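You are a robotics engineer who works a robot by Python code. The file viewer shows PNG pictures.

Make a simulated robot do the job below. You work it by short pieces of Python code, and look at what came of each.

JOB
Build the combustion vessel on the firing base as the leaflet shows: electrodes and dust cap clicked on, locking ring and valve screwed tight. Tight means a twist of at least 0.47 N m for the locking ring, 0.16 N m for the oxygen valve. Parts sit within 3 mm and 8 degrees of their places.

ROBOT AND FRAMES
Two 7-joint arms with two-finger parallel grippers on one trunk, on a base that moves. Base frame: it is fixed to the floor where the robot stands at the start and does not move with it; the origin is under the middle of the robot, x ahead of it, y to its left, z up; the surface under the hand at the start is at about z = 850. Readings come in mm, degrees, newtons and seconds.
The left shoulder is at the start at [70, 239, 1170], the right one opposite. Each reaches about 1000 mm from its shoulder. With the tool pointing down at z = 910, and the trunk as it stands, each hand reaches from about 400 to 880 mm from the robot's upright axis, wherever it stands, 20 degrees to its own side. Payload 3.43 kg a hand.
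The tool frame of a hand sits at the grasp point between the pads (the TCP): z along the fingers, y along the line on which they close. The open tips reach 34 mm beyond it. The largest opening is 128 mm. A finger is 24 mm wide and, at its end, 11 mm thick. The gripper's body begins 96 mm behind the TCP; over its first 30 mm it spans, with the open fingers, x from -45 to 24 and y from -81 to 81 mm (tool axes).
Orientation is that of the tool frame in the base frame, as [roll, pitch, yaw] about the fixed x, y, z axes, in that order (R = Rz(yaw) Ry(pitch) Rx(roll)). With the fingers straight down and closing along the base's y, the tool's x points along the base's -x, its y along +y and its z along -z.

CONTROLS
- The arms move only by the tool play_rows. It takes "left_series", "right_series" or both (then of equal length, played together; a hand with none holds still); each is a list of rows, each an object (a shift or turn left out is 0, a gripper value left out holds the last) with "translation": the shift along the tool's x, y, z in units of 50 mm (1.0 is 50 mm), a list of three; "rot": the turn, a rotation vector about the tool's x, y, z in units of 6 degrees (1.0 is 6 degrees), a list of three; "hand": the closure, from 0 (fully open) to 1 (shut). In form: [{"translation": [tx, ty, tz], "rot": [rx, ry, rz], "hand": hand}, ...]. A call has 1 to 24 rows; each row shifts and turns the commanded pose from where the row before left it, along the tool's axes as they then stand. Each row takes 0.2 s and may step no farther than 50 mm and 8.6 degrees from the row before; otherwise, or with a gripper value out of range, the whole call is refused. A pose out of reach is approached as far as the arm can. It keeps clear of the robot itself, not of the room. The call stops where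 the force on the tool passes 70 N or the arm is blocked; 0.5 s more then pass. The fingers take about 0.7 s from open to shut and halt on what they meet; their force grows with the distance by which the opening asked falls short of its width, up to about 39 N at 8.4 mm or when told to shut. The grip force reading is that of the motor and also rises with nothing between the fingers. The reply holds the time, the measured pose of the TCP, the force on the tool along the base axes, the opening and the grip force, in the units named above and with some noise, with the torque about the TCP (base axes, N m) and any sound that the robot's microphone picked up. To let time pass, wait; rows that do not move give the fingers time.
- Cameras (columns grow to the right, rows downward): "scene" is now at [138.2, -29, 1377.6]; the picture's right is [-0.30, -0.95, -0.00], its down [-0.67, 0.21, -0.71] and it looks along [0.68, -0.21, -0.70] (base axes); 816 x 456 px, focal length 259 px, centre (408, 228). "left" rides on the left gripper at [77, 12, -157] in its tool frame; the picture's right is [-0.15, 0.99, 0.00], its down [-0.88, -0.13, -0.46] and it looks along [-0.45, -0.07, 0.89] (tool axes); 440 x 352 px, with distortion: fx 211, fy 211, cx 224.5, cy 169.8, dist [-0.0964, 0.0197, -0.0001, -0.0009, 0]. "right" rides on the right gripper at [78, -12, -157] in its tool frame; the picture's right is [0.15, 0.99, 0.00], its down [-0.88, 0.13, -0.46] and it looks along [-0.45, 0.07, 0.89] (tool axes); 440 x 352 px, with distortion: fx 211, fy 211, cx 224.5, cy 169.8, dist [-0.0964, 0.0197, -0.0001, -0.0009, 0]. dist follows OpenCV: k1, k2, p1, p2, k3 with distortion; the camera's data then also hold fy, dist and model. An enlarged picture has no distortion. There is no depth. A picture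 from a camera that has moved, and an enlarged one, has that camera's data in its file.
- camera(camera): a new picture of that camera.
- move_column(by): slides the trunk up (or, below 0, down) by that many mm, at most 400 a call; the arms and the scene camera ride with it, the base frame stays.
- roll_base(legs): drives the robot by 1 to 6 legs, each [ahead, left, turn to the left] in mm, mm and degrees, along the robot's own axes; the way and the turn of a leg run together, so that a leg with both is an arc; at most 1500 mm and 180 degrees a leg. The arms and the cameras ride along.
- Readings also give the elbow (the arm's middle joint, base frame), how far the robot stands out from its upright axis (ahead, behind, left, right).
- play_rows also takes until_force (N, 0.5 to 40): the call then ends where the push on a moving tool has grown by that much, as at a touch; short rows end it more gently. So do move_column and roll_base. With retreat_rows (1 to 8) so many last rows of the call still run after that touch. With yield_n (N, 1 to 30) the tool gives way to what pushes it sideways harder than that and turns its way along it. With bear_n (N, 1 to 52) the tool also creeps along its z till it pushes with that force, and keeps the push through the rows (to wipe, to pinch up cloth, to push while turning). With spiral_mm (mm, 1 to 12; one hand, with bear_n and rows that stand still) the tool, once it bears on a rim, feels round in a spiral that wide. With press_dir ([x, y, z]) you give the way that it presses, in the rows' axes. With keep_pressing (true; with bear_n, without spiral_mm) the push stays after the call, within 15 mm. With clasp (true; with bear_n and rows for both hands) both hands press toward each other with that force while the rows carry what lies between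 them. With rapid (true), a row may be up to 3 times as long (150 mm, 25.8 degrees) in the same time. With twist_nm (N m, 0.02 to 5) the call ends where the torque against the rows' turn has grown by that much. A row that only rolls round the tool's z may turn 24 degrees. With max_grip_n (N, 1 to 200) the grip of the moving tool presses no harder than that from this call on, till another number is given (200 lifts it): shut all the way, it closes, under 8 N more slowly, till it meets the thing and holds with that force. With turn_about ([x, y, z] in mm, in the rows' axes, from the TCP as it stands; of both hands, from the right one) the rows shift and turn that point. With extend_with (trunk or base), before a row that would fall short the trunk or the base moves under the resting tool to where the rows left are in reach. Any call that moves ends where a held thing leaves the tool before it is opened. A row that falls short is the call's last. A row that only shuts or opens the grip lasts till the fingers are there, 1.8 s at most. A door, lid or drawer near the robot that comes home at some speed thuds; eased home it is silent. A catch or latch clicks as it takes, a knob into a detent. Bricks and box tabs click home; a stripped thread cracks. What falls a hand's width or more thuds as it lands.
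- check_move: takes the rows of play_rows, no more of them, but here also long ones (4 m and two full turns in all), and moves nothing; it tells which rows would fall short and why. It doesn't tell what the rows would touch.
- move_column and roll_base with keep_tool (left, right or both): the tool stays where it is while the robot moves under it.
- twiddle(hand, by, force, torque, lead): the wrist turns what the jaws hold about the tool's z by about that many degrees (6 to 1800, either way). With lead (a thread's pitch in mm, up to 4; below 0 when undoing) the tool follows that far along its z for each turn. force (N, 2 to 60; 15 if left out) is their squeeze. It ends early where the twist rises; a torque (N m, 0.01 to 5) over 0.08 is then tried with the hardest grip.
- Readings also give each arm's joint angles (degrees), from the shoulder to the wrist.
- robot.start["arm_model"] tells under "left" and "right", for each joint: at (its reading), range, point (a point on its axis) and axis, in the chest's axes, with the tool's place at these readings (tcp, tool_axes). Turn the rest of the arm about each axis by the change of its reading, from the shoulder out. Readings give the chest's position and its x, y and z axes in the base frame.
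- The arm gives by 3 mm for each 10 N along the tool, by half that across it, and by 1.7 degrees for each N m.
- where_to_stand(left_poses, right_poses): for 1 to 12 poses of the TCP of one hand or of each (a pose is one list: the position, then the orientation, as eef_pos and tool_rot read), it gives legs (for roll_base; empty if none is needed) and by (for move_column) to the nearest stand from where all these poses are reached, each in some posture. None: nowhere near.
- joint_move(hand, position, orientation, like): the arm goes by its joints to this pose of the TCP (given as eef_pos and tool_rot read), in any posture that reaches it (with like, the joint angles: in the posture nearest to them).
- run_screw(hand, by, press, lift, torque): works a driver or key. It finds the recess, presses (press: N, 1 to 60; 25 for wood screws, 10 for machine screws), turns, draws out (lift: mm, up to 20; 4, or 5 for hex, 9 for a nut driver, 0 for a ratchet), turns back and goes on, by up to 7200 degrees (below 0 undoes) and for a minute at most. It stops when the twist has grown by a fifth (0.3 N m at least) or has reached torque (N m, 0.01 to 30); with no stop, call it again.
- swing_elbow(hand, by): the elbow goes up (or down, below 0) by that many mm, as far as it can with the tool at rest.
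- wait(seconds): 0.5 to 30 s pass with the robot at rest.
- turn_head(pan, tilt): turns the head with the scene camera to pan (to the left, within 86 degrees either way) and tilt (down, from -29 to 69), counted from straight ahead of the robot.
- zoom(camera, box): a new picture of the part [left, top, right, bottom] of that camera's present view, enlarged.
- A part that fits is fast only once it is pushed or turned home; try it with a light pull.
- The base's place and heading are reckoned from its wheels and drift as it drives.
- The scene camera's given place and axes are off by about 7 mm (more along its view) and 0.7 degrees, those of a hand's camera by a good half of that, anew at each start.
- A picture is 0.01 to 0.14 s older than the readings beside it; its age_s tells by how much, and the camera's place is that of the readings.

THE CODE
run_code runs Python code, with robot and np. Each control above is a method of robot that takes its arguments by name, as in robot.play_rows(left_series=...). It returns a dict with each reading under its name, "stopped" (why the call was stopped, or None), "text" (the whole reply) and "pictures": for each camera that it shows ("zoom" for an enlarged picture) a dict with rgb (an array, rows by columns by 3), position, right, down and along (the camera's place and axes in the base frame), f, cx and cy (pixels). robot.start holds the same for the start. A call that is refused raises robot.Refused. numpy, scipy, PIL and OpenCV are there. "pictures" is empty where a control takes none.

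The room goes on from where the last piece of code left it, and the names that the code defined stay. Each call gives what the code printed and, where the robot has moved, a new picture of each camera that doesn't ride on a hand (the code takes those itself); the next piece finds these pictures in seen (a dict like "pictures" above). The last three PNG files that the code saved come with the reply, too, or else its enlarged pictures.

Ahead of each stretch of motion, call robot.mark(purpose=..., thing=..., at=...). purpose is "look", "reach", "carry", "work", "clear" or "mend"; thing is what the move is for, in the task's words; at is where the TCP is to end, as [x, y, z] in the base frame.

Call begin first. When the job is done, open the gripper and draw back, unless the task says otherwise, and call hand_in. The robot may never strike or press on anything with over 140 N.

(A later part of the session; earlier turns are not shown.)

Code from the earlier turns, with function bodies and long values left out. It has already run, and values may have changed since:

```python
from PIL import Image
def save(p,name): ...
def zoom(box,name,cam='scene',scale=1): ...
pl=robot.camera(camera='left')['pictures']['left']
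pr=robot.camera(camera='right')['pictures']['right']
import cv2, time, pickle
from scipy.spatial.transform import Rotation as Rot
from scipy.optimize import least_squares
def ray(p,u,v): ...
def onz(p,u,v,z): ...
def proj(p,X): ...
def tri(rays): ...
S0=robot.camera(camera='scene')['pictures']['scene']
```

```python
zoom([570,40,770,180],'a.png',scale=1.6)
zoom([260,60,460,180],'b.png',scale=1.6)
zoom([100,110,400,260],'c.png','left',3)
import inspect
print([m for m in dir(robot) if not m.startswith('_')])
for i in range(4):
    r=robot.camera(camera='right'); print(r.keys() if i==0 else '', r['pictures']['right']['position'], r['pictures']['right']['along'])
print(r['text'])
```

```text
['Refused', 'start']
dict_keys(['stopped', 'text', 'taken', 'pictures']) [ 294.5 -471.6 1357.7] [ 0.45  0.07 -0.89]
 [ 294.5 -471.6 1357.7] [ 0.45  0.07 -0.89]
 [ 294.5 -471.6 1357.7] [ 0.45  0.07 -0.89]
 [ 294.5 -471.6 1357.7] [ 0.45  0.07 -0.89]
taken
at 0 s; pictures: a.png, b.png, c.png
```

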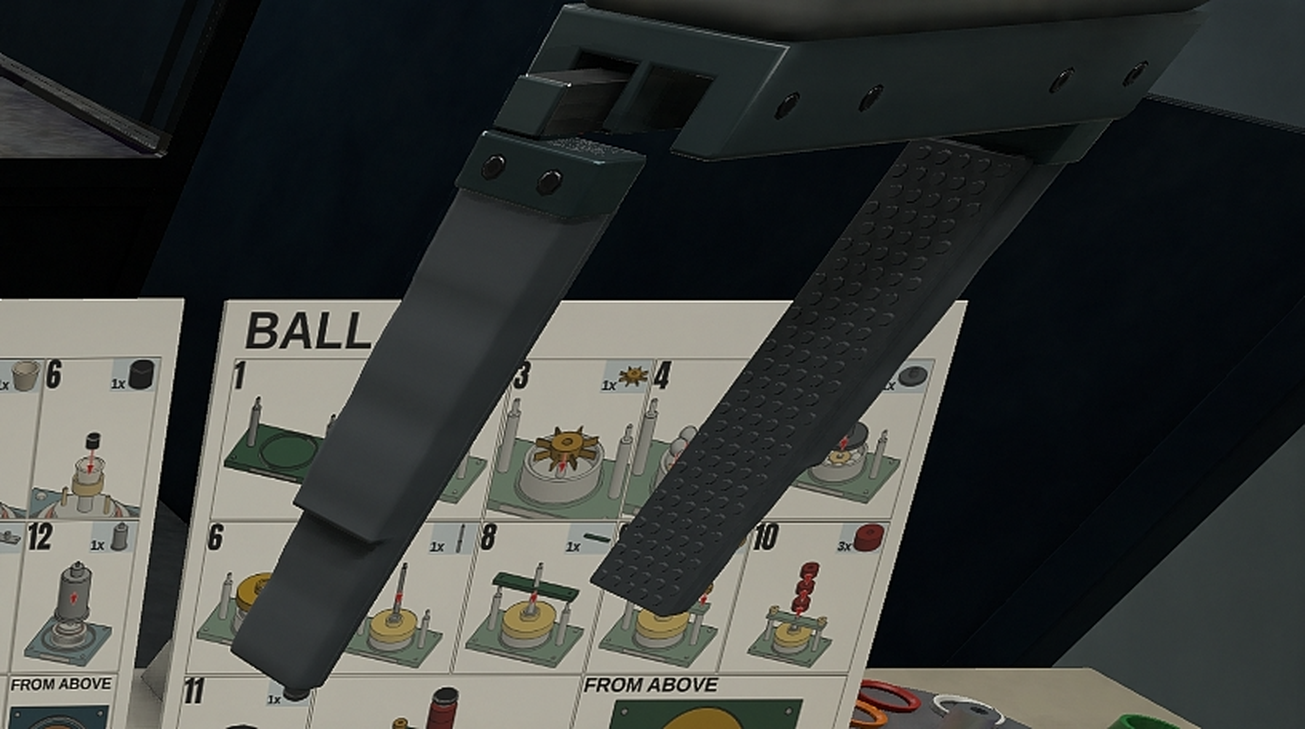

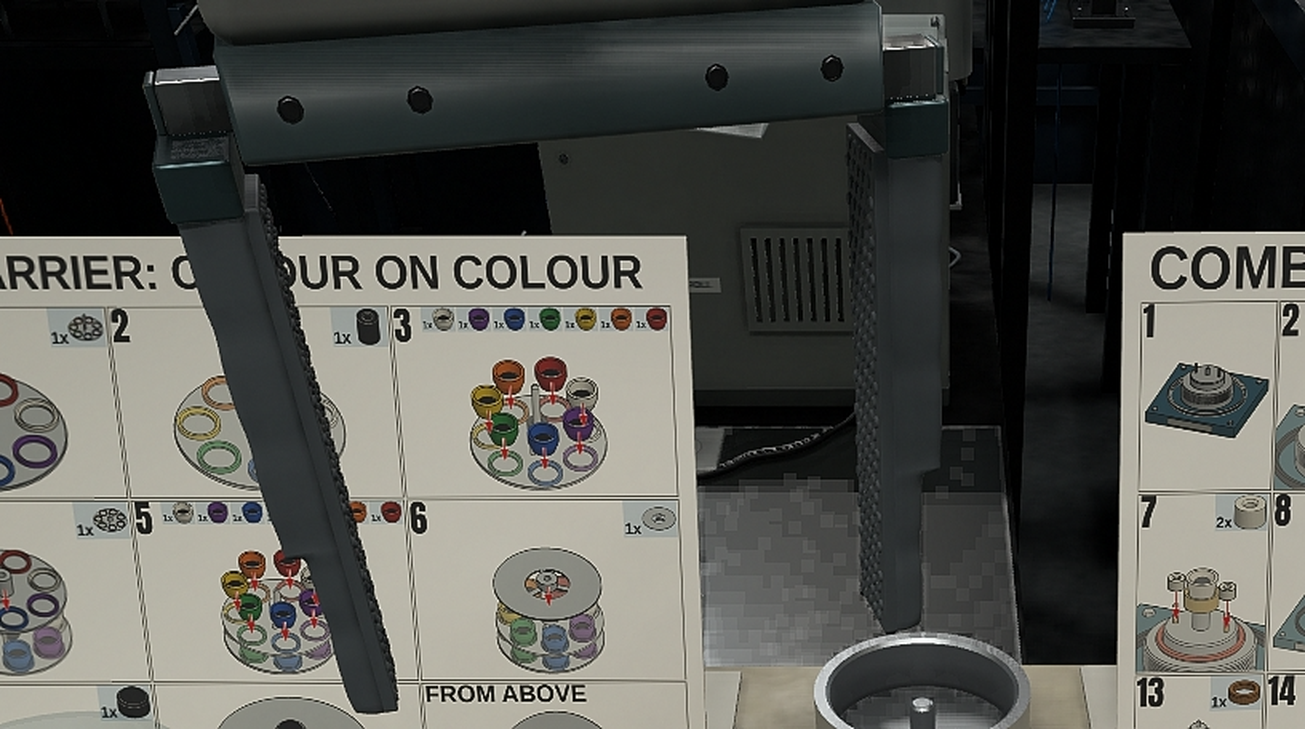

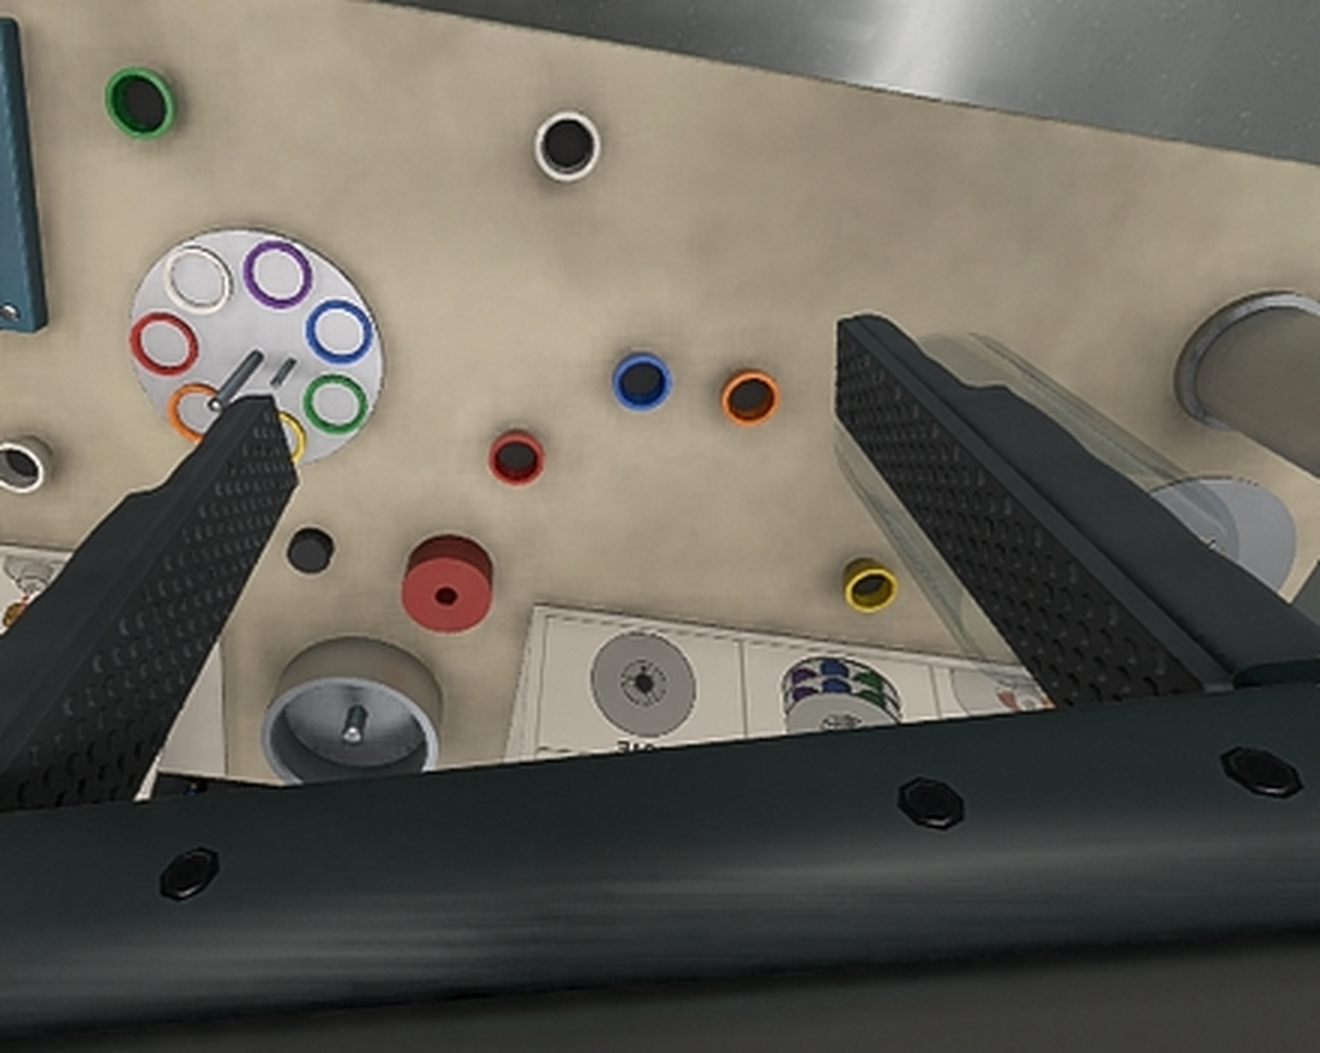

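```python
from scipy.ndimage import map_coordinates, gaussian_filter, gaussian_filter1d
from PIL import ImageDraw
CAL={c:np.zeros(6) for c in ('scene','left','right')}   # rotvec(deg), t(mm) in camera frame
SIZE={'scene':(816,456),'left':(440,352),'right':(440,352)}
def cal(p,c=None):
    d=CAL[p['cam']] if c is None else c
    R=np.stack([p['right'],p['down'],p['along']],1).astype(float)
    U,_,Vt=np.linalg.svd(R);R=U@Vt
    R2=R@Rot.from_rotvec(np.radians(d[:3])).as_matrix()
    q=dict(p);q['position']=np.array(p['position'])+R@d[3:6];q['right'],q['down'],q['along']=R2.T
    return q
def shot(cam):
    p=dict(robot.camera(camera=cam)['pictures'][cam]);p['cam']=cam;return p
def zshot(cam,X,mag=6,full=None):
    full=full or shot(cam)
    u,v=proj(cal(full),X);W,H=SIZE[cam];w,h=W/mag,H/mag
    u=min(max(u,w/2),W-w/2);v=min(max(v,h/2),H-h/2)
    box=[int(round(u-w/2)),int(round(v-h/2)),int(round(u+w/2)),int(round(v+h/2))]
    p=dict(robot.zoom(camera=cam,box=box)['pictures']['zoom']);p['cam']=cam;return p
t=time.time();FS={c:shot(c) for c in CAL};print(time.time()-t)
t=time.time();z=zshot('right',[457,-401,900],full=FS['right']);print(time.time()-t,{k:v for k,v in z.items() if k!='rgb'})
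def sheet(ims,name,cols=None,maxw=1800):
    ims=[Image.fromarray(i['rgb']) if isinstance(i,dict) else (Image.fromarray(i) if isinstance(i,np.ndarray) else i) for i in ims]
    cols=cols or len(ims);w=max(i.width for i in ims);h=max(i.height for i in ims);rows=-(-len(ims)//cols)
    S=Image.new('RGB',(w*cols,h*rows))
    for k,i in enumerate(ims):S.paste(i,((k%cols)*w,(k//cols)*h))
    if S.width>maxw:S=S.resize((maxw,int(S.height*maxw/S.width)),Image.LANCZOS)
    S.save(name)
# rough triangulation from the earlier zooms
zs=zoom([466,225,576,290],'x.png');zr=zoom([190,85,300,173],'x.png','right');zl=zoom([10,50,130,146],'x.png','left')
pts={'bFL':((350,581),(712,354),(631,214)),'bFR':((1005,576),(309,158),(181,140)),'bBR':((771,106),(125,552),(290,565)),'bBL':((208,110),None,(681,621)),
'pinL':((550,168),(487,547),(404,436)),'pinC':((644,180),(422,514),(341,421)),'pinR':((749,167),(357,488),(258,415)),'pinLb':((533,215),(484,529),(437,430)),'pinRb':((727,213),(355,472),(298,408))}
for n,(a,b,c) in pts.items():
    rs=[ray(zs,a[0]/1.6,a[1]/1.6),ray(zl,c[0]/2,c[1]/2)]+([ray(zr,b[0]/2,b[1]/2)] if b else [])
    print(n,*tri(rs))
import os; os.remove('x.png')
```

```text
3.678049087524414
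0.8963112831115723 {'position': array([ 294.5, -471.6, 1357.7]), 'right': array([-0.15,  0.99, -0.  ]), 'down': array([0.88, 0.13, 0.46]), 'along': array([ 0.45,  0.07, -0.89]), 'f': 1238.6, 'cx': 100.6, 'cy': 320.1, 'age_s': 0.1, 'cam': 'right'}
bFL [ 412.42 -321.13  873.07] [2.9496781239537966, 2.64633576883279, 0.7922707913143132]
bFR [ 372.68 -450.65  874.15] [2.8548735965098624, 2.2979474931161743, 0.7501440048565111]
bBR [ 502.44 -489.87  874.32] [1.843403777484249, 1.589693014230886, 0.9140376708962374]
bBL [ 545.27 -363.92  868.83] [1.6043297714023073, 1.6043297714021583]
pinL [ 463.63 -385.92  925.32] [2.6531899440407165, 2.286321555061245, 0.7403156474698155]
pinC [ 457.17 -405.61  922.02] [2.6586329425878423, 2.239777498242285, 0.6030269611197393]
pinR [ 451.19 -425.86  925.88] [2.609327802158435, 2.165783164087396, 0.8475955063745085]
pinLb [ 463.57 -385.61  911.48] [2.9700967709617236, 2.4624927232902682, 1.1122451432516198]
pinRb [ 451.46 -425.76  911.3 ] [2.8638999049286586, 2.2866837578468404, 0.8714677138084096]
at 0 s; pictures: 033_zoom.png, 034_zoom.png, 035_zoom.png
```

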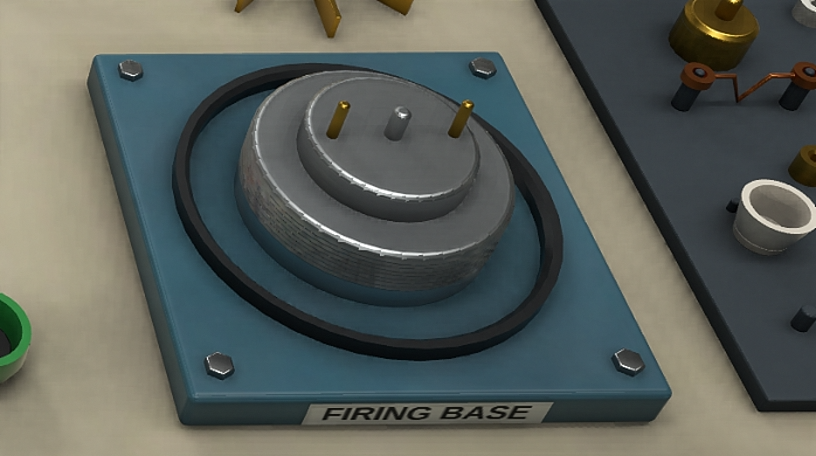

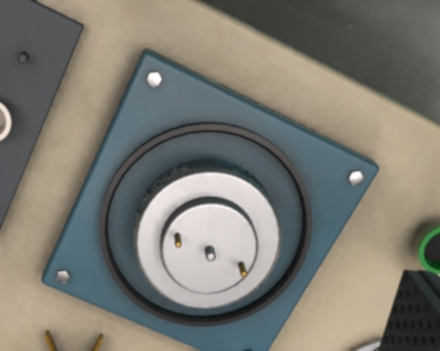

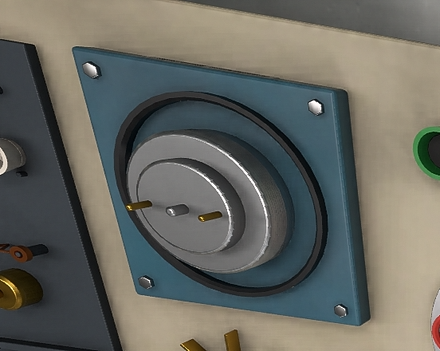

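```python
def Rm(rpy): return Rot.from_euler('xyz',rpy,degrees=True).as_matrix()
ST={k:v for k,v in robot.start.items() if k not in('pictures','arm_model')}
def tool(h,st=None):
    st=st or ST; return np.array(st[h+'_eef_pos'],float),Rm(st[h+'_tool_rot'])
def draw(p,curves=(),pts=(),scale=2,crop=None,c=None,grid=0):
    q=cal(p,c);im=Image.fromarray(p['rgb'])
    x0,y0=0,0
    if crop is not None:
        x0,y0,x1,y1=[int(v) for v in crop];im=im.crop((x0,y0,x1,y1))
    im=im.resize((int(im.width*scale),int(im.height*scale)),Image.BICUBIC);d=ImageDraw.Draw(im)
    T=lambda uv:(np.asarray(uv)+0.5-[x0,y0])*scale-0.5
    if grid:
        for g in range(0,1000,grid):
            x=T([g,0])[0];y=T([0,g])[1]
            d.line([(x,0),(x,6)],fill=(255,255,0));d.text((x+2,6),str(g),fill=(255,255,0));d.line([(0,y),(6,y)],fill=(255,255,0));d.text((8,y-5),str(g),fill=(255,255,0))
    for k,cv in enumerate(curves):
        col=[(0,255,0),(255,0,255),(0,255,255),(255,255,0)][k%4]
        if isinstance(cv,tuple):cv,col=cv
        uv=T(proj(q,cv));d.line([tuple(a) for a in uv],fill=col,width=1)
    for a in pts:
        col=(255,0,0)
        if isinstance(a,tuple):a,col=a
        a=np.atleast_2d(a)
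        uv=T(proj(q,a) if a.shape[1]==3 else a)
        for u,v in uv:d.ellipse([u-1,v-1,u+1,v+1],fill=col)
    return im
def fingerbox(h,s,op=None,st=None):
    P,R=tool(h,st);op=(st or ST)[h+'_opening'] if op is None else op
    y=s*op/2;y2=s*(op/2+11)
    a=np.array([[12,y,0],[12,y,34],[-12,y,34],[-12,y,0],[-12,y,34],[-12,y2,34],[12,y2,34],[12,y,34]])
    return P+a@R.T
FZ={}
ims=[];ims2=[]
for h in('left','right'):
    P,R=tool(h)
    for s in(-1,1):
        z=zshot(h,P+R@[0,s*66,30],mag=5,full=FS[h]);FZ[h,h,s]=z;ims.append(draw(z,[fingerbox(h,s)],grid=50))
        z=zshot('scene',P+R@[0,s*66,25],mag=8,full=FS['scene']);FZ['scene',h,s]=z;ims2.append(draw(z,[fingerbox(h,s)],crop=(188,52,628,404),grid=50))
sheet(ims,'a.png',2);sheet(ims2,'b.png',2)
```

```text
at 0 s; pictures: a.png, b.png
```

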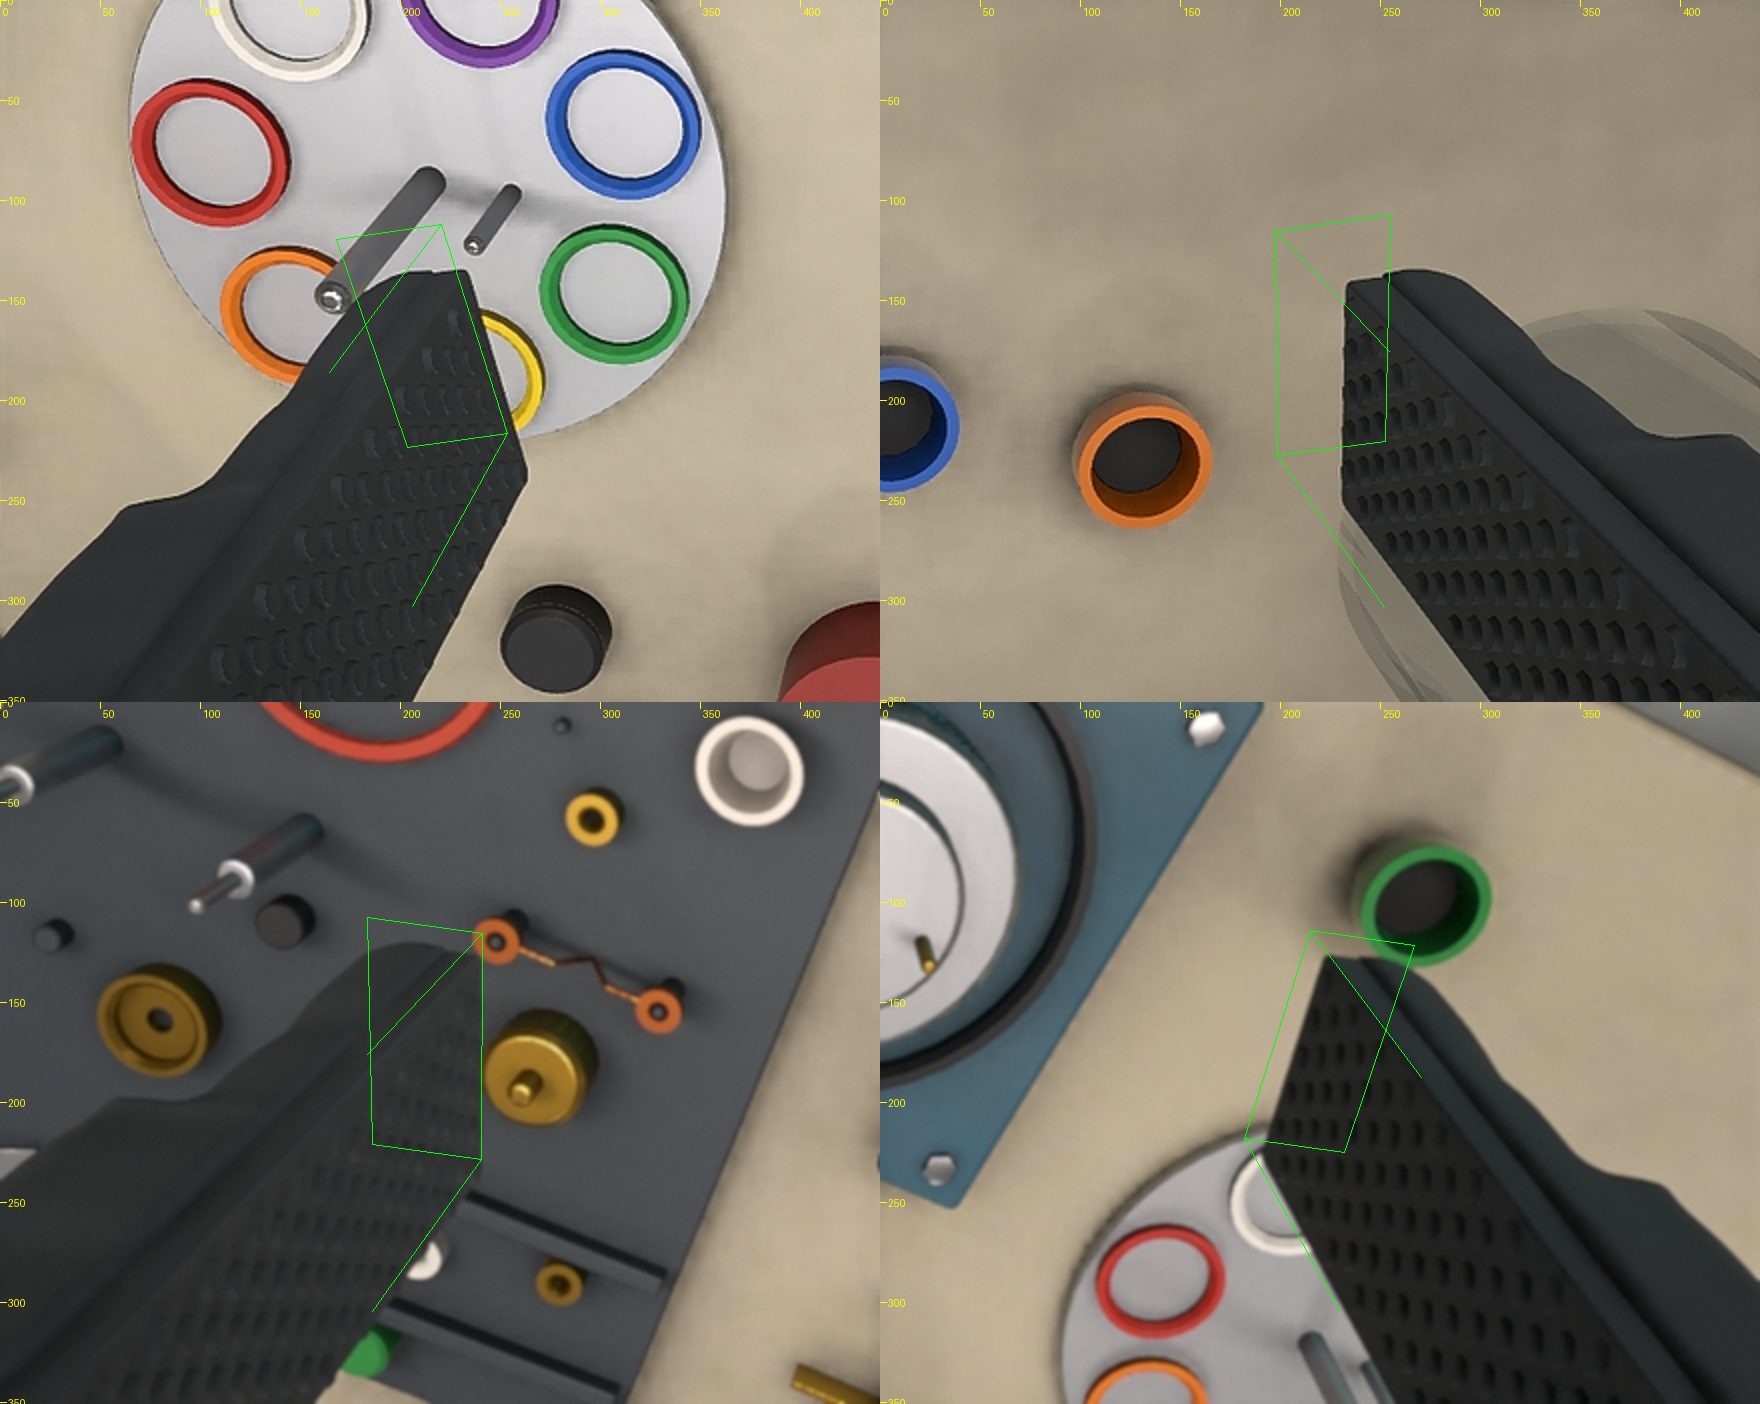

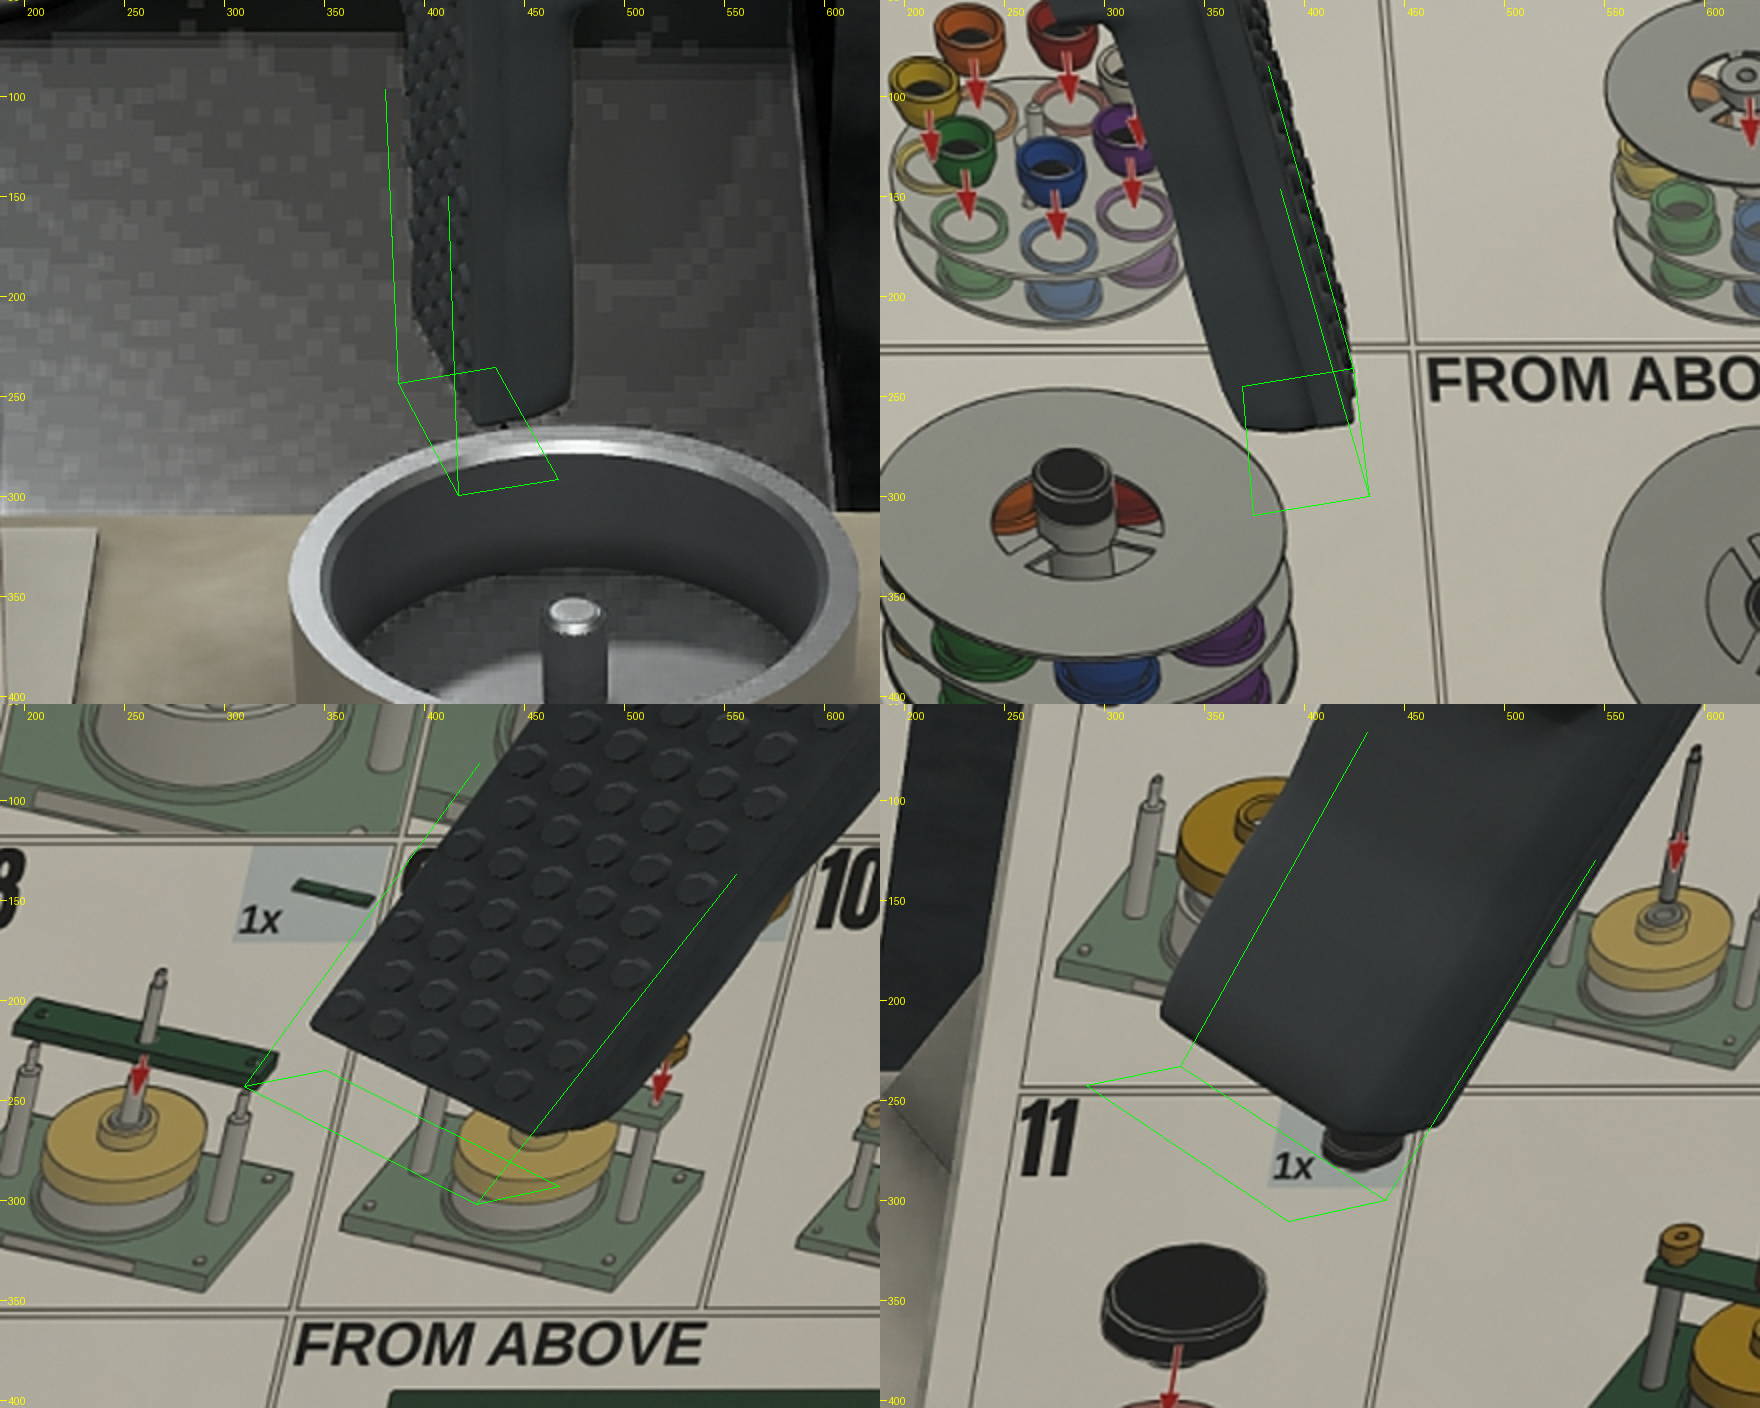

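```python
FOBS=[]
def fo(cam,h,s,x,u,v,off=(0,0)): FOBS.append((FZ[cam,h,s],h,s,x,np.array([(u+.5)/2-.5+off[0],(v+.5)/2-.5+off[1]])))
fo('left','left',-1,1,466,271);fo('left','left',-1,-1,528,478);fo('left','left',1,1,467,283);fo('left','left',1,-1,462,502)
fo('right','right',-1,1,474,250);fo('right','right',-1,-1,476,466);fo('right','right',1,1,446,254);fo('right','right',1,-1,382,456)
o=(188,52)
fo('scene','left',-1,1,476,423,o);fo('scene','left',-1,-1,414,316,o);fo('scene','left',1,1,475,424,o)
fo('scene','right',-1,1,539,430,o);fo('scene','right',-1,-1,310,320,o);fo('scene','right',1,1,561,422,o)
zs=dict(zs,cam='scene');zr=dict(zr,cam='right');zl=dict(zl,cam='left')
POBS=[]
for n,(a,b,c) in pts.items():
    POBS.append((n,zs,(np.array(a)+.5)/1.6-.5));POBS.append((n,zl,(np.array(c)+.5)/2-.5))
    if b:POBS.append((n,zr,(np.array(b)+.5)/2-.5))
names=list(pts)
def res0(x):
    C={'scene':x[:6],'left':x[6:12],'right':x[12:18]};tz,hw,po=x[18:21];X=x[21:].reshape(-1,3);r=[]
    for p,h,s,sx,uv in FOBS:
        P,R=tool(h);r+=list((proj(cal(p,C[p['cam']]),P+R@[sx*hw,s*(64+po),tz])-uv)/1.5)
    for n,p,uv in POBS:r+=list((proj(cal(p,C[p['cam']]),X[names.index(n)])-uv)/0.8)
    r+=list(x[:6]/[.5,.5,.5,4,4,6])+list(x[6:12]/[.3,.3,.3,2.5,2.5,3.5])+list(x[12:18]/[.3,.3,.3,2.5,2.5,3.5])+[(tz-34)/1,(hw-12)/.5,(po-.5)/.7]
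    r+=list((X[:4,2]-X[:4,2].mean())/.1)
    return np.array(r)
x0=np.r_[np.zeros(18),34,12,.5,np.array([tri([ray(p,*uv) for m,p,uv in POBS if m==n])[0] for n in names]).ravel()]
s=least_squares(res0,x0);x=s.x
print(x[:18].reshape(3,6),x[18:21]);print(dict(zip(names,x[21:].reshape(-1,3))));print(s.fun)
CAL={'scene':x[:6].copy(),'left':x[6:12].copy(),'right':x[12:18].copy()}
```

```text
[[ 0.15  0.27 -0.05 -3.5   5.96  5.87]
 [ 0.31  0.13 -0.31 -4.84 -3.46  4.05]
 [ 0.16 -0.11 -0.15 -0.07 -0.92  1.49]] [32.9  11.56  0.56]
{'bFL': array([ 410.96, -321.74,  870.49]), 'bFR': array([ 371.75, -451.6 ,  870.5 ]), 'bBR': array([ 501.37, -490.49,  870.49]), 'bBL': array([ 540.55, -360.66,  870.5 ]), 'pinL': array([ 462.37, -386.38,  921.89]), 'pinC': array([ 455.99, -406.15,  918.47]), 'pinR': array([ 450.11, -426.45,  922.1 ]), 'pinLb': array([ 462.1 , -386.29,  907.84]), 'pinRb': array([ 450.27, -426.51,  907.54])}
[ 0.04  0.58  0.09 -0.08 -0.42 -0.39  0.15 -0.15  0.58 -0.   -0.54  1.07  0.15 -0.43 -0.13 -0.51 -0.26  0.44  0.55  0.42 -0.12 -0.63  0.24  0.18  0.02 -0.26
 -0.19  0.23  0.6   0.69 -0.03  0.34  0.53  1.43  0.15 -0.03  0.23  0.42  0.15 -0.4   0.83 -0.2   0.92 -0.19  0.4   0.43  0.24 -0.11  0.46 -0.11  0.08  0.34
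 -0.24  0.38  0.21  0.29 -0.06  0.08 -0.3   1.01  0.39 -0.77 -0.22 -0.16 -0.03 -0.44 -0.28 -0.03 -0.93 -0.58 -0.36 -1.33 -0.98 -0.4  -0.83 -0.31 -0.57 -0.35
 -0.53 -0.74  0.3   0.54 -0.1  -0.88  1.49  0.98  1.04  0.42 -1.05 -1.93 -1.38  1.16  0.53 -0.36 -0.51 -0.03 -0.37  0.42 -1.1  -0.87  0.08 -0.01  0.03 -0.02
  0.01]
at 0 s; pictures: none, as the robot has not moved
```

```python
def zbox(cam,box):
    p=dict(robot.zoom(camera=cam,box=box)['pictures']['zoom']);p['cam']=cam;return p
za=zbox('scene',[525,200,625,256]);zb=zbox('scene',[550,232,660,293]);zc=zbox('right',[20,40,200,184]);zd=zbox('scene',[620,165,816,290]);ze=zbox('scene',[150,170,350,285])
f=lambda p,uv,s:ray(cal(p),*((np.array(uv)+.5)/s-.5))
zr2=FZ['right','right',-1]
L={'trayFR':[f(zb,(1264,586),1.6),f(zc,(542,93),2)],'trayBR':[f(za,(901,72),1.6),f(zc,(438,579),2)],
'trayFL':[f(zb,(266,597),1.6),f(zr,(166,51),2)],
'posttop':[f(zb,(1082,293),1.6),f(zc,(522,224),2)],
'ring':[f(zb,(689,278),1.6),f(zc,(644,314),2)],
'cruc':[f(zb,(285,269),1.6),f(zr2,(749,771-702),2)],
'sleeve1':[f(zb,(349,185),1.6),f(zr2,(592,820-702),2)],
'sleeve2':[f(za,(299,205),1.6),f(zr2,(558,1284-702),2)],
'eyeL':[f(za,(492,460),1.6),f(zr2,(658,1012-702),2)],'eyeR':[f(za,(697,459),1.6),f(zr2,(496,942-702),2)],
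'el1tip':[f(za,(1087,282),1.6),f(zr2,(197,906-702),2)],'el1sh':[f(za,(1029,360),1.6),f(zr2,(236,879-702),2)],
'el2tip':[f(zd,(207,329),1.6),f(zc,(466,402),2)],
'pellet':[f(za,(863,409),1.6),f(zr2,(282,924-702),2)],
'holder':[f(za,(879,279),1.6),f(zr2,(154,1024-702),2)],
'valvetip':[f(za,(551,322),1.6),f(zr2,(520,1093-702),2)],
'ins2':[f(za,(445,183),1.6),f(zr2,(418,1259-702),2)],
'cap':[f(za,(417,75),1.6),f(zr2,(362,1355-702),2)],
'lock':[f(zd,(550,415),1.6),f(zc,(140,203),2)],
}
RP={}
for n,rs in L.items():
    X,e=tri(rs);RP[n]=X;print(n,X,np.round(e,1))
print('ins1',onz(cal(za),712/1.6,333/1.6,RP['ins2'][2]),'baffle',onz(cal(za),763/1.6,133/1.6,858))
sheet([draw(zshot('left',X,mag=4,full=FS['left']),grid=50) for X in([670,345,920],[700,160,900])],'a.png')
```

```text
trayFR [ 294.08 -685.12  858.34] [1.2 1.2]
trayBR [ 556.91 -761.57  861.31] [0.6 0.6]
trayFL [ 350.62 -496.33  857.54] [0.3 0.3]
posttop [ 350.95 -688.3   881.11] [0.6 0.6]
ring [ 387.57 -638.12  861.66] [0.4 0.4]
cruc [ 408.15 -543.22  875.14] [0.4 0.4]
sleeve1 [ 426.95 -580.9   868.51] [0.5 0.5]
sleeve2 [ 554.26 -586.03  867.8 ] [0.4 0.4]
eyeL [ 470.01 -561.35  876.7 ] [0.5 0.5]
eyeR [ 457.82 -601.26  876.86] [0.7 0.7]
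el1tip [ 442.69 -652.58  925.37] [0.8 0.8]
el1sh [ 442.37 -652.21  904.53] [0.7 0.7]
el2tip [ 427.96 -699.83  925.81] [0.2 0.2]
pellet [ 464.52 -655.97  868.03] [0.3 0.3]
holder [ 494.53 -688.13  870.06] [0.6 0.6]
valvetip [ 493.54 -592.66  884.84] [0.2 0.2]
ins2 [ 552.17 -623.72  866.88] [1. 1.]
cap [ 580.64 -637.12  872.69] [0.9 0.9]
lock [ 368.38 -867.38  879.7 ] [0.9 0.9]
ins1 [ 493.15 -644.4   866.88] baffle [ 550.59 -717.64  858.  ]
at 0 s; pictures: a.png
```

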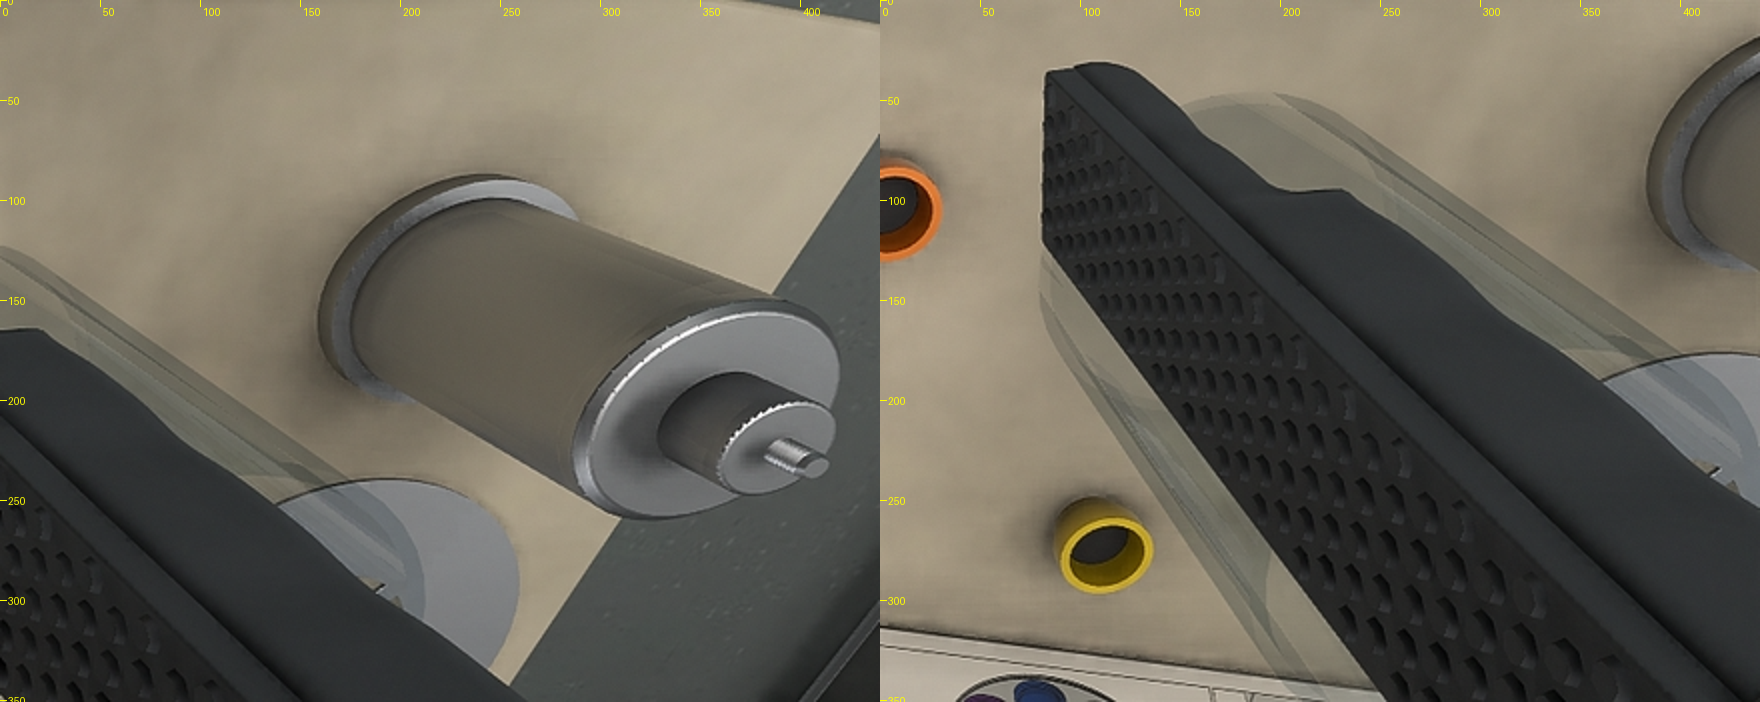

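```python
lib=r'''
class Body:
    # prims(P)-> list of ('c',r,z,a0,a1[,dx,dy]) circles, ('s',r0,z0,r1,z1[,dx,dy]) side outlines, ('l',A,B) lines ; solids(P)-> [(r,z0,z1[,dx,dy])]
    def __init__(s,name,P,prims,solids=None,hand=None):
        s.name=name;s.P=dict(dict(tx=0.,ty=0.,yaw=0.),**P);s.prims=prims;s.solids=solids or (lambda P:[]);s.hand=hand
    def frame(s,P,p=None):
        R=Rot.from_rotvec(np.radians([P['tx'],P['ty'],0])).as_matrix()@Rot.from_euler('z',P['yaw'],degrees=True).as_matrix();o=np.array([P['x'],P['y'],P['z']])
        if s.hand:
            T,Rt=p['tool'][s.hand];Rt=Rt@np.diag([1,-1,-1.]);return T+Rt@o,Rt@R
        return o,R
def sample(b,P,q,n=None):
    o,R=b.frame(P,q);c=R.T@(q['position']-o);X=[];T=[];I=[]
    for k,pr in enumerate(b.prims(P)):
        if pr[0]=='c':
            r,z,a0,a1=pr[1:5];d=np.array(list(pr[5:7] or (0,0))+[0.]);az=np.arctan2(c[1]-d[1],c[0]-d[0])
            m=n[k] if n else int(np.clip(abs(r)*np.radians(a1-a0)*q['f']/np.linalg.norm(c)/5,6,70))
            a=az+np.radians(a0+(a1-a0)*(np.arange(m)+.5)/m)
            x=d+np.stack([r*np.cos(a),r*np.sin(a),np.full(m,z)],1);t=np.stack([-np.sin(a),np.cos(a),0*a],1)
        elif pr[0]=='s':
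            r0,z0,r1,z1=pr[1:5];d=np.array(list(pr[5:7] or (0,0))+[0.]);az=np.arctan2(c[1]-d[1],c[0]-d[0]);D=np.hypot(c[0]-d[0],c[1]-d[1])
            m=n[k]//2 if n else int(np.clip(abs(z1-z0)*D/np.linalg.norm(c)*q['f']/np.linalg.norm(c)/5,2,25))
            w=(np.arange(m)+.5)/m;k_=(r1-r0)/(z1-z0);da=np.arccos(np.clip((r0+k_*(c[2]-z0))/D,-1,1));x=[];t=[]
            for sg in(-1,1):
                e=np.array([np.cos(az+sg*da),np.sin(az+sg*da),0]);A=d+e*r0+[0,0,z0];B=d+e*r1+[0,0,z1]
                x.append(A+w[:,None]*(B-A));t.append(np.tile((B-A)/np.linalg.norm(B-A),(m,1)))
            x=np.vstack(x);t=np.vstack(t)
        else:
            A,B=np.array(pr[1],float),np.array(pr[2],float);m=n[k] if n else int(np.clip(np.linalg.norm(B-A)*q['f']/np.linalg.norm(c)/6,3,30))
            w=(np.arange(m)+.5)/m;x=A+w[:,None]*(B-A);t=np.tile((B-A)/np.linalg.norm(B-A),(m,1))
        X.append(x);T.append(t);I.append(len(x))
    return o+np.vstack(X)@R.T,np.vstack(T)@R.T,I
def hidden(X,q,bodies,mg=0.25):
    h=np.zeros(len(X),bool);C=q['position']
    for b in bodies:
        if b.hand and 'tool' not in q: continue
        o,R=b.frame(b.P,q);x=(X-o)@R;d=(C-X)@R
        for so in b.solids(b.P):
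            r,z0,z1=so[:3];e=np.array(so[3:5] or (0,0));r-=mg;z0+=mg;z1-=mg
            t0=(z0-x[:,2])/d[:,2];t1=(z1-x[:,2])/d[:,2];ta=np.clip(np.minimum(t0,t1),0,1);tb=np.clip(np.maximum(t0,t1),0,1)
            xx=x[:,:2]-e;t=np.clip(-(xx*d[:,:2]).sum(1)/(d[:,:2]**2).sum(1),ta,tb)
            h|=(tb>ta)&(np.linalg.norm(xx+t[:,None]*d[:,:2],axis=1)<r)
    for hn,(T,Rt) in q.get('tool',{}).items():
        op=q['op'][hn];x=(X-T)@Rt;d=(C-X)@Rt;bx=[([-46,-82,-200],[25,82,-95])]
        for sg in(-1,1):
            ys=sorted([sg*(op/2+0.2),sg*(op/2+13)]);bx.append(([-12.6,ys[0],-100],[12.6,ys[1],34]))
            ys=sorted([sg*(op/2+0.2),sg*(op/2+19)]);bx.append(([-12.6,ys[0],-100],[12.6,ys[1],-3]))
        for lo,hi in bx:
            with np.errstate(divide='ignore',invalid='ignore'):
                a=(np.array(lo)-x)/d;b_=(np.array(hi)-x)/d
            h|=np.maximum(np.minimum(a,b_).max(1),0)<np.minimum(np.maximum(a,b_).min(1),0.9)
    return h
def prep(p):
    if 'g' not in p: p['g']=np.stack([gaussian_filter((p['rgb'][...,k]/255.)**0.8*255,0.8) for k in range(3)])
    return p['g']
def search(b,p,w,occ,thr):
    q=cal(p);X,T,I=sample(b,b.P,q);uv=proj(q,X);t=proj(q,X+0.2*T)-uv;t/=np.linalg.norm(t,axis=1,keepdims=True)+1e-9;n=np.stack([-t[:,1],t[:,0]],1)
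    H,W=p['rgb'].shape[:2];ok=(uv[:,0]>w+2)&(uv[:,0]<W-w-3)&(uv[:,1]>w+2)&(uv[:,1]<H-w-3)&~hidden(X,q,occ)&((X-q['position'])@q['along']>20)
    s=np.arange(-w-1,w+1.01,.25);g=prep(p);prof=0
    for dt in(-1.5,0,1.5):
        pt=uv[:,None]+s[None,:,None]*n[:,None]+dt*t[:,None]
        prof=prof+np.stack([map_coordinates(g[k],[pt[...,1],pt[...,0]],order=1,mode='nearest') for k in range(3)],-1)/3
    G=np.linalg.norm(gaussian_filter1d(prof,2,axis=1,order=1,mode='nearest'),axis=2)*4
    pk=np.zeros_like(G,bool);pk[:,4:-4]=((G[:,1:-1]>=G[:,:-2])&(G[:,1:-1]>G[:,2:]))[:,3:-3]
    sc=np.where(pk&(G>thr),np.sqrt(G)*np.exp(-0.5*(s/(0.7*w))**2),0);j=sc.argmax(1);ii=np.arange(len(j));ok&=sc[ii,j]>0;j=np.clip(j,1,len(s)-2)
    a,b_,c=G[ii,j-1],G[ii,j],G[ii,j+1];off=s[j]+.25*np.clip(.5*(a-c)/(a-2*b_+c-1e-9),-1,1)
    return dict(b=b,p=p,I=I,ok=ok,n=n,uv=uv+off[:,None]*n,w=np.clip(b_/(3*thr),.3,1))
def mres(m,P,c=None):
    q=cal(m['p'],c);X,_,_=sample(m['b'],P,q,m['I']);return (((proj(q,X)-m['uv'])*m['n']).sum(1)*m['w'])[m['ok']]
def fit(b,pics,free,ws=(8,5,3,2),occ=(),thr=2.5,prior=None,verbose=True):
    free=free.split() if isinstance(free,str) else free;P0=dict(b.P);prior=prior or {}
    for w in ws:
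        M=[search(b,p,w,[b]+[o for o in occ if o is not b],thr) for p in pics]
        def f(x):
            P=dict(b.P,**dict(zip(free,x)));return np.concatenate([mres(m,P) for m in M]+[[(P[k]-P0[k])/prior.get(k,10.) for k in free]])
        s=least_squares(f,[b.P[k] for k in free],loss='cauchy',f_scale=max(w/4,.5));b.P.update({k:float(v) for k,v in zip(free,s.x)})
    b.M=M
    if verbose:print(b.name,{k:round(b.P[k],2) for k in free},'n',[int(m['ok'].sum()) for m in M],'med',[round(float(np.median(np.abs(mres(m,b.P)))),2) if m['ok'].any() else None for m in M])
    return M
def show(b,p,scale=None,pad=20,occ=(),size=600,extra=(),edges=True):
    q=cal(p);bs=b if isinstance(b,(list,tuple)) else [b];pts=[];allX=[]
    for k,bb in enumerate(bs):
        X,_,I=sample(bb,bb.P,q);h=hidden(X,q,list(bs)+list(occ));allX.append(X)
        if (~h).any():pts.append((X[~h],[(0,255,0),(0,255,255),(255,0,255)][k%3]))
    uv=proj(q,np.vstack(allX));H,W=p['rgb'].shape[:2]
    lo=np.clip(uv.min(0)-pad,0,[W-20,H-20]);hi=np.clip(uv.max(0)+pad,lo+20,[W,H])
    scale=scale or min(size/(hi-lo).max(),6)
    return draw(p,curves=extra,pts=pts,scale=scale,crop=(*lo,*hi))
def stamp(p):
    p['tool']={h:tool(h) for h in('left','right')};p['op']={h:ST[h+'_opening'] for h in('left','right')};return p
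def Z(cam,X,mag=6): return stamp(zshot(cam,np.array(X,float),mag,full=FS[cam]))
'''
exec(lib)
A=(-180,180);N=(-85,85);F=(95,265)
base=Body('base',dict(x=456.2,y=-406.1,z=907.7,yaw=-16.7,rb=30,hb=11,rs=44,hp=41,ro=66,ri=61,hr=5,pl=15,pr=2,cl=11,cr=3,sp=21,ch=1,w=80),
 lambda P:[('c',P['rb'],-P['hb'],*N),('c',P['rb']-.5,-.3,*F),('c',P['rs']-.5,-P['hb']-.3,*F),('c',P['ro'],-P['hp']+P['hr'],*F),('c',P['ro'],-P['hp'],*N),('c',P['ri'],-P['hp']+P['hr'],*N),('c',P['ri'],-P['hp'],*F),
  ('s',P['pr'],1,P['pr'],P['pl']-2,0,P['sp']),('s',P['pr'],1,P['pr'],P['pl']-2,0,-P['sp']),('c',P['pr'],0,*N,0,P['sp']),('c',P['pr'],0,*N,0,-P['sp']),('s',P['cr'],1,P['cr'],P['cl']-2),('c',P['cr'],0,*N),('s',P['rs'],-P['hb']-2,P['rs'],-P['hp']+2),('c',P['rs'],-P['hp'],*N)],
 lambda P:[(P['rb'],-P['hb']-1,-.5),(P['rs'],-P['hp'],-P['hb']-.5)])
PB=[Z('scene',[456,-406,890]),Z('left',[456,-406,890],4),Z('right',[456,-406,890],4.5)]
fit(base,PB,'x y z yaw rb hb rs hp ro ri hr pr cr sp',ws=(6,4,3,2))
sheet([show(base,p,size=880) for p in PB],'a.png',2)
```

```text
base {'x': 456.18, 'y': -406.43, 'z': 907.41, 'yaw': -16.84, 'rb': 28.5, 'hb': 12.86, 'rs': 43.92, 'hp': 39.03, 'ro': 65.75, 'ri': 60.61, 'hr': 6.55, 'pr': 1.83, 'cr': 2.92, 'sp': 20.93} n [476, 310, 463] med [0.29, 0.23, 0.27]
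at 0 s; pictures: a.png
```

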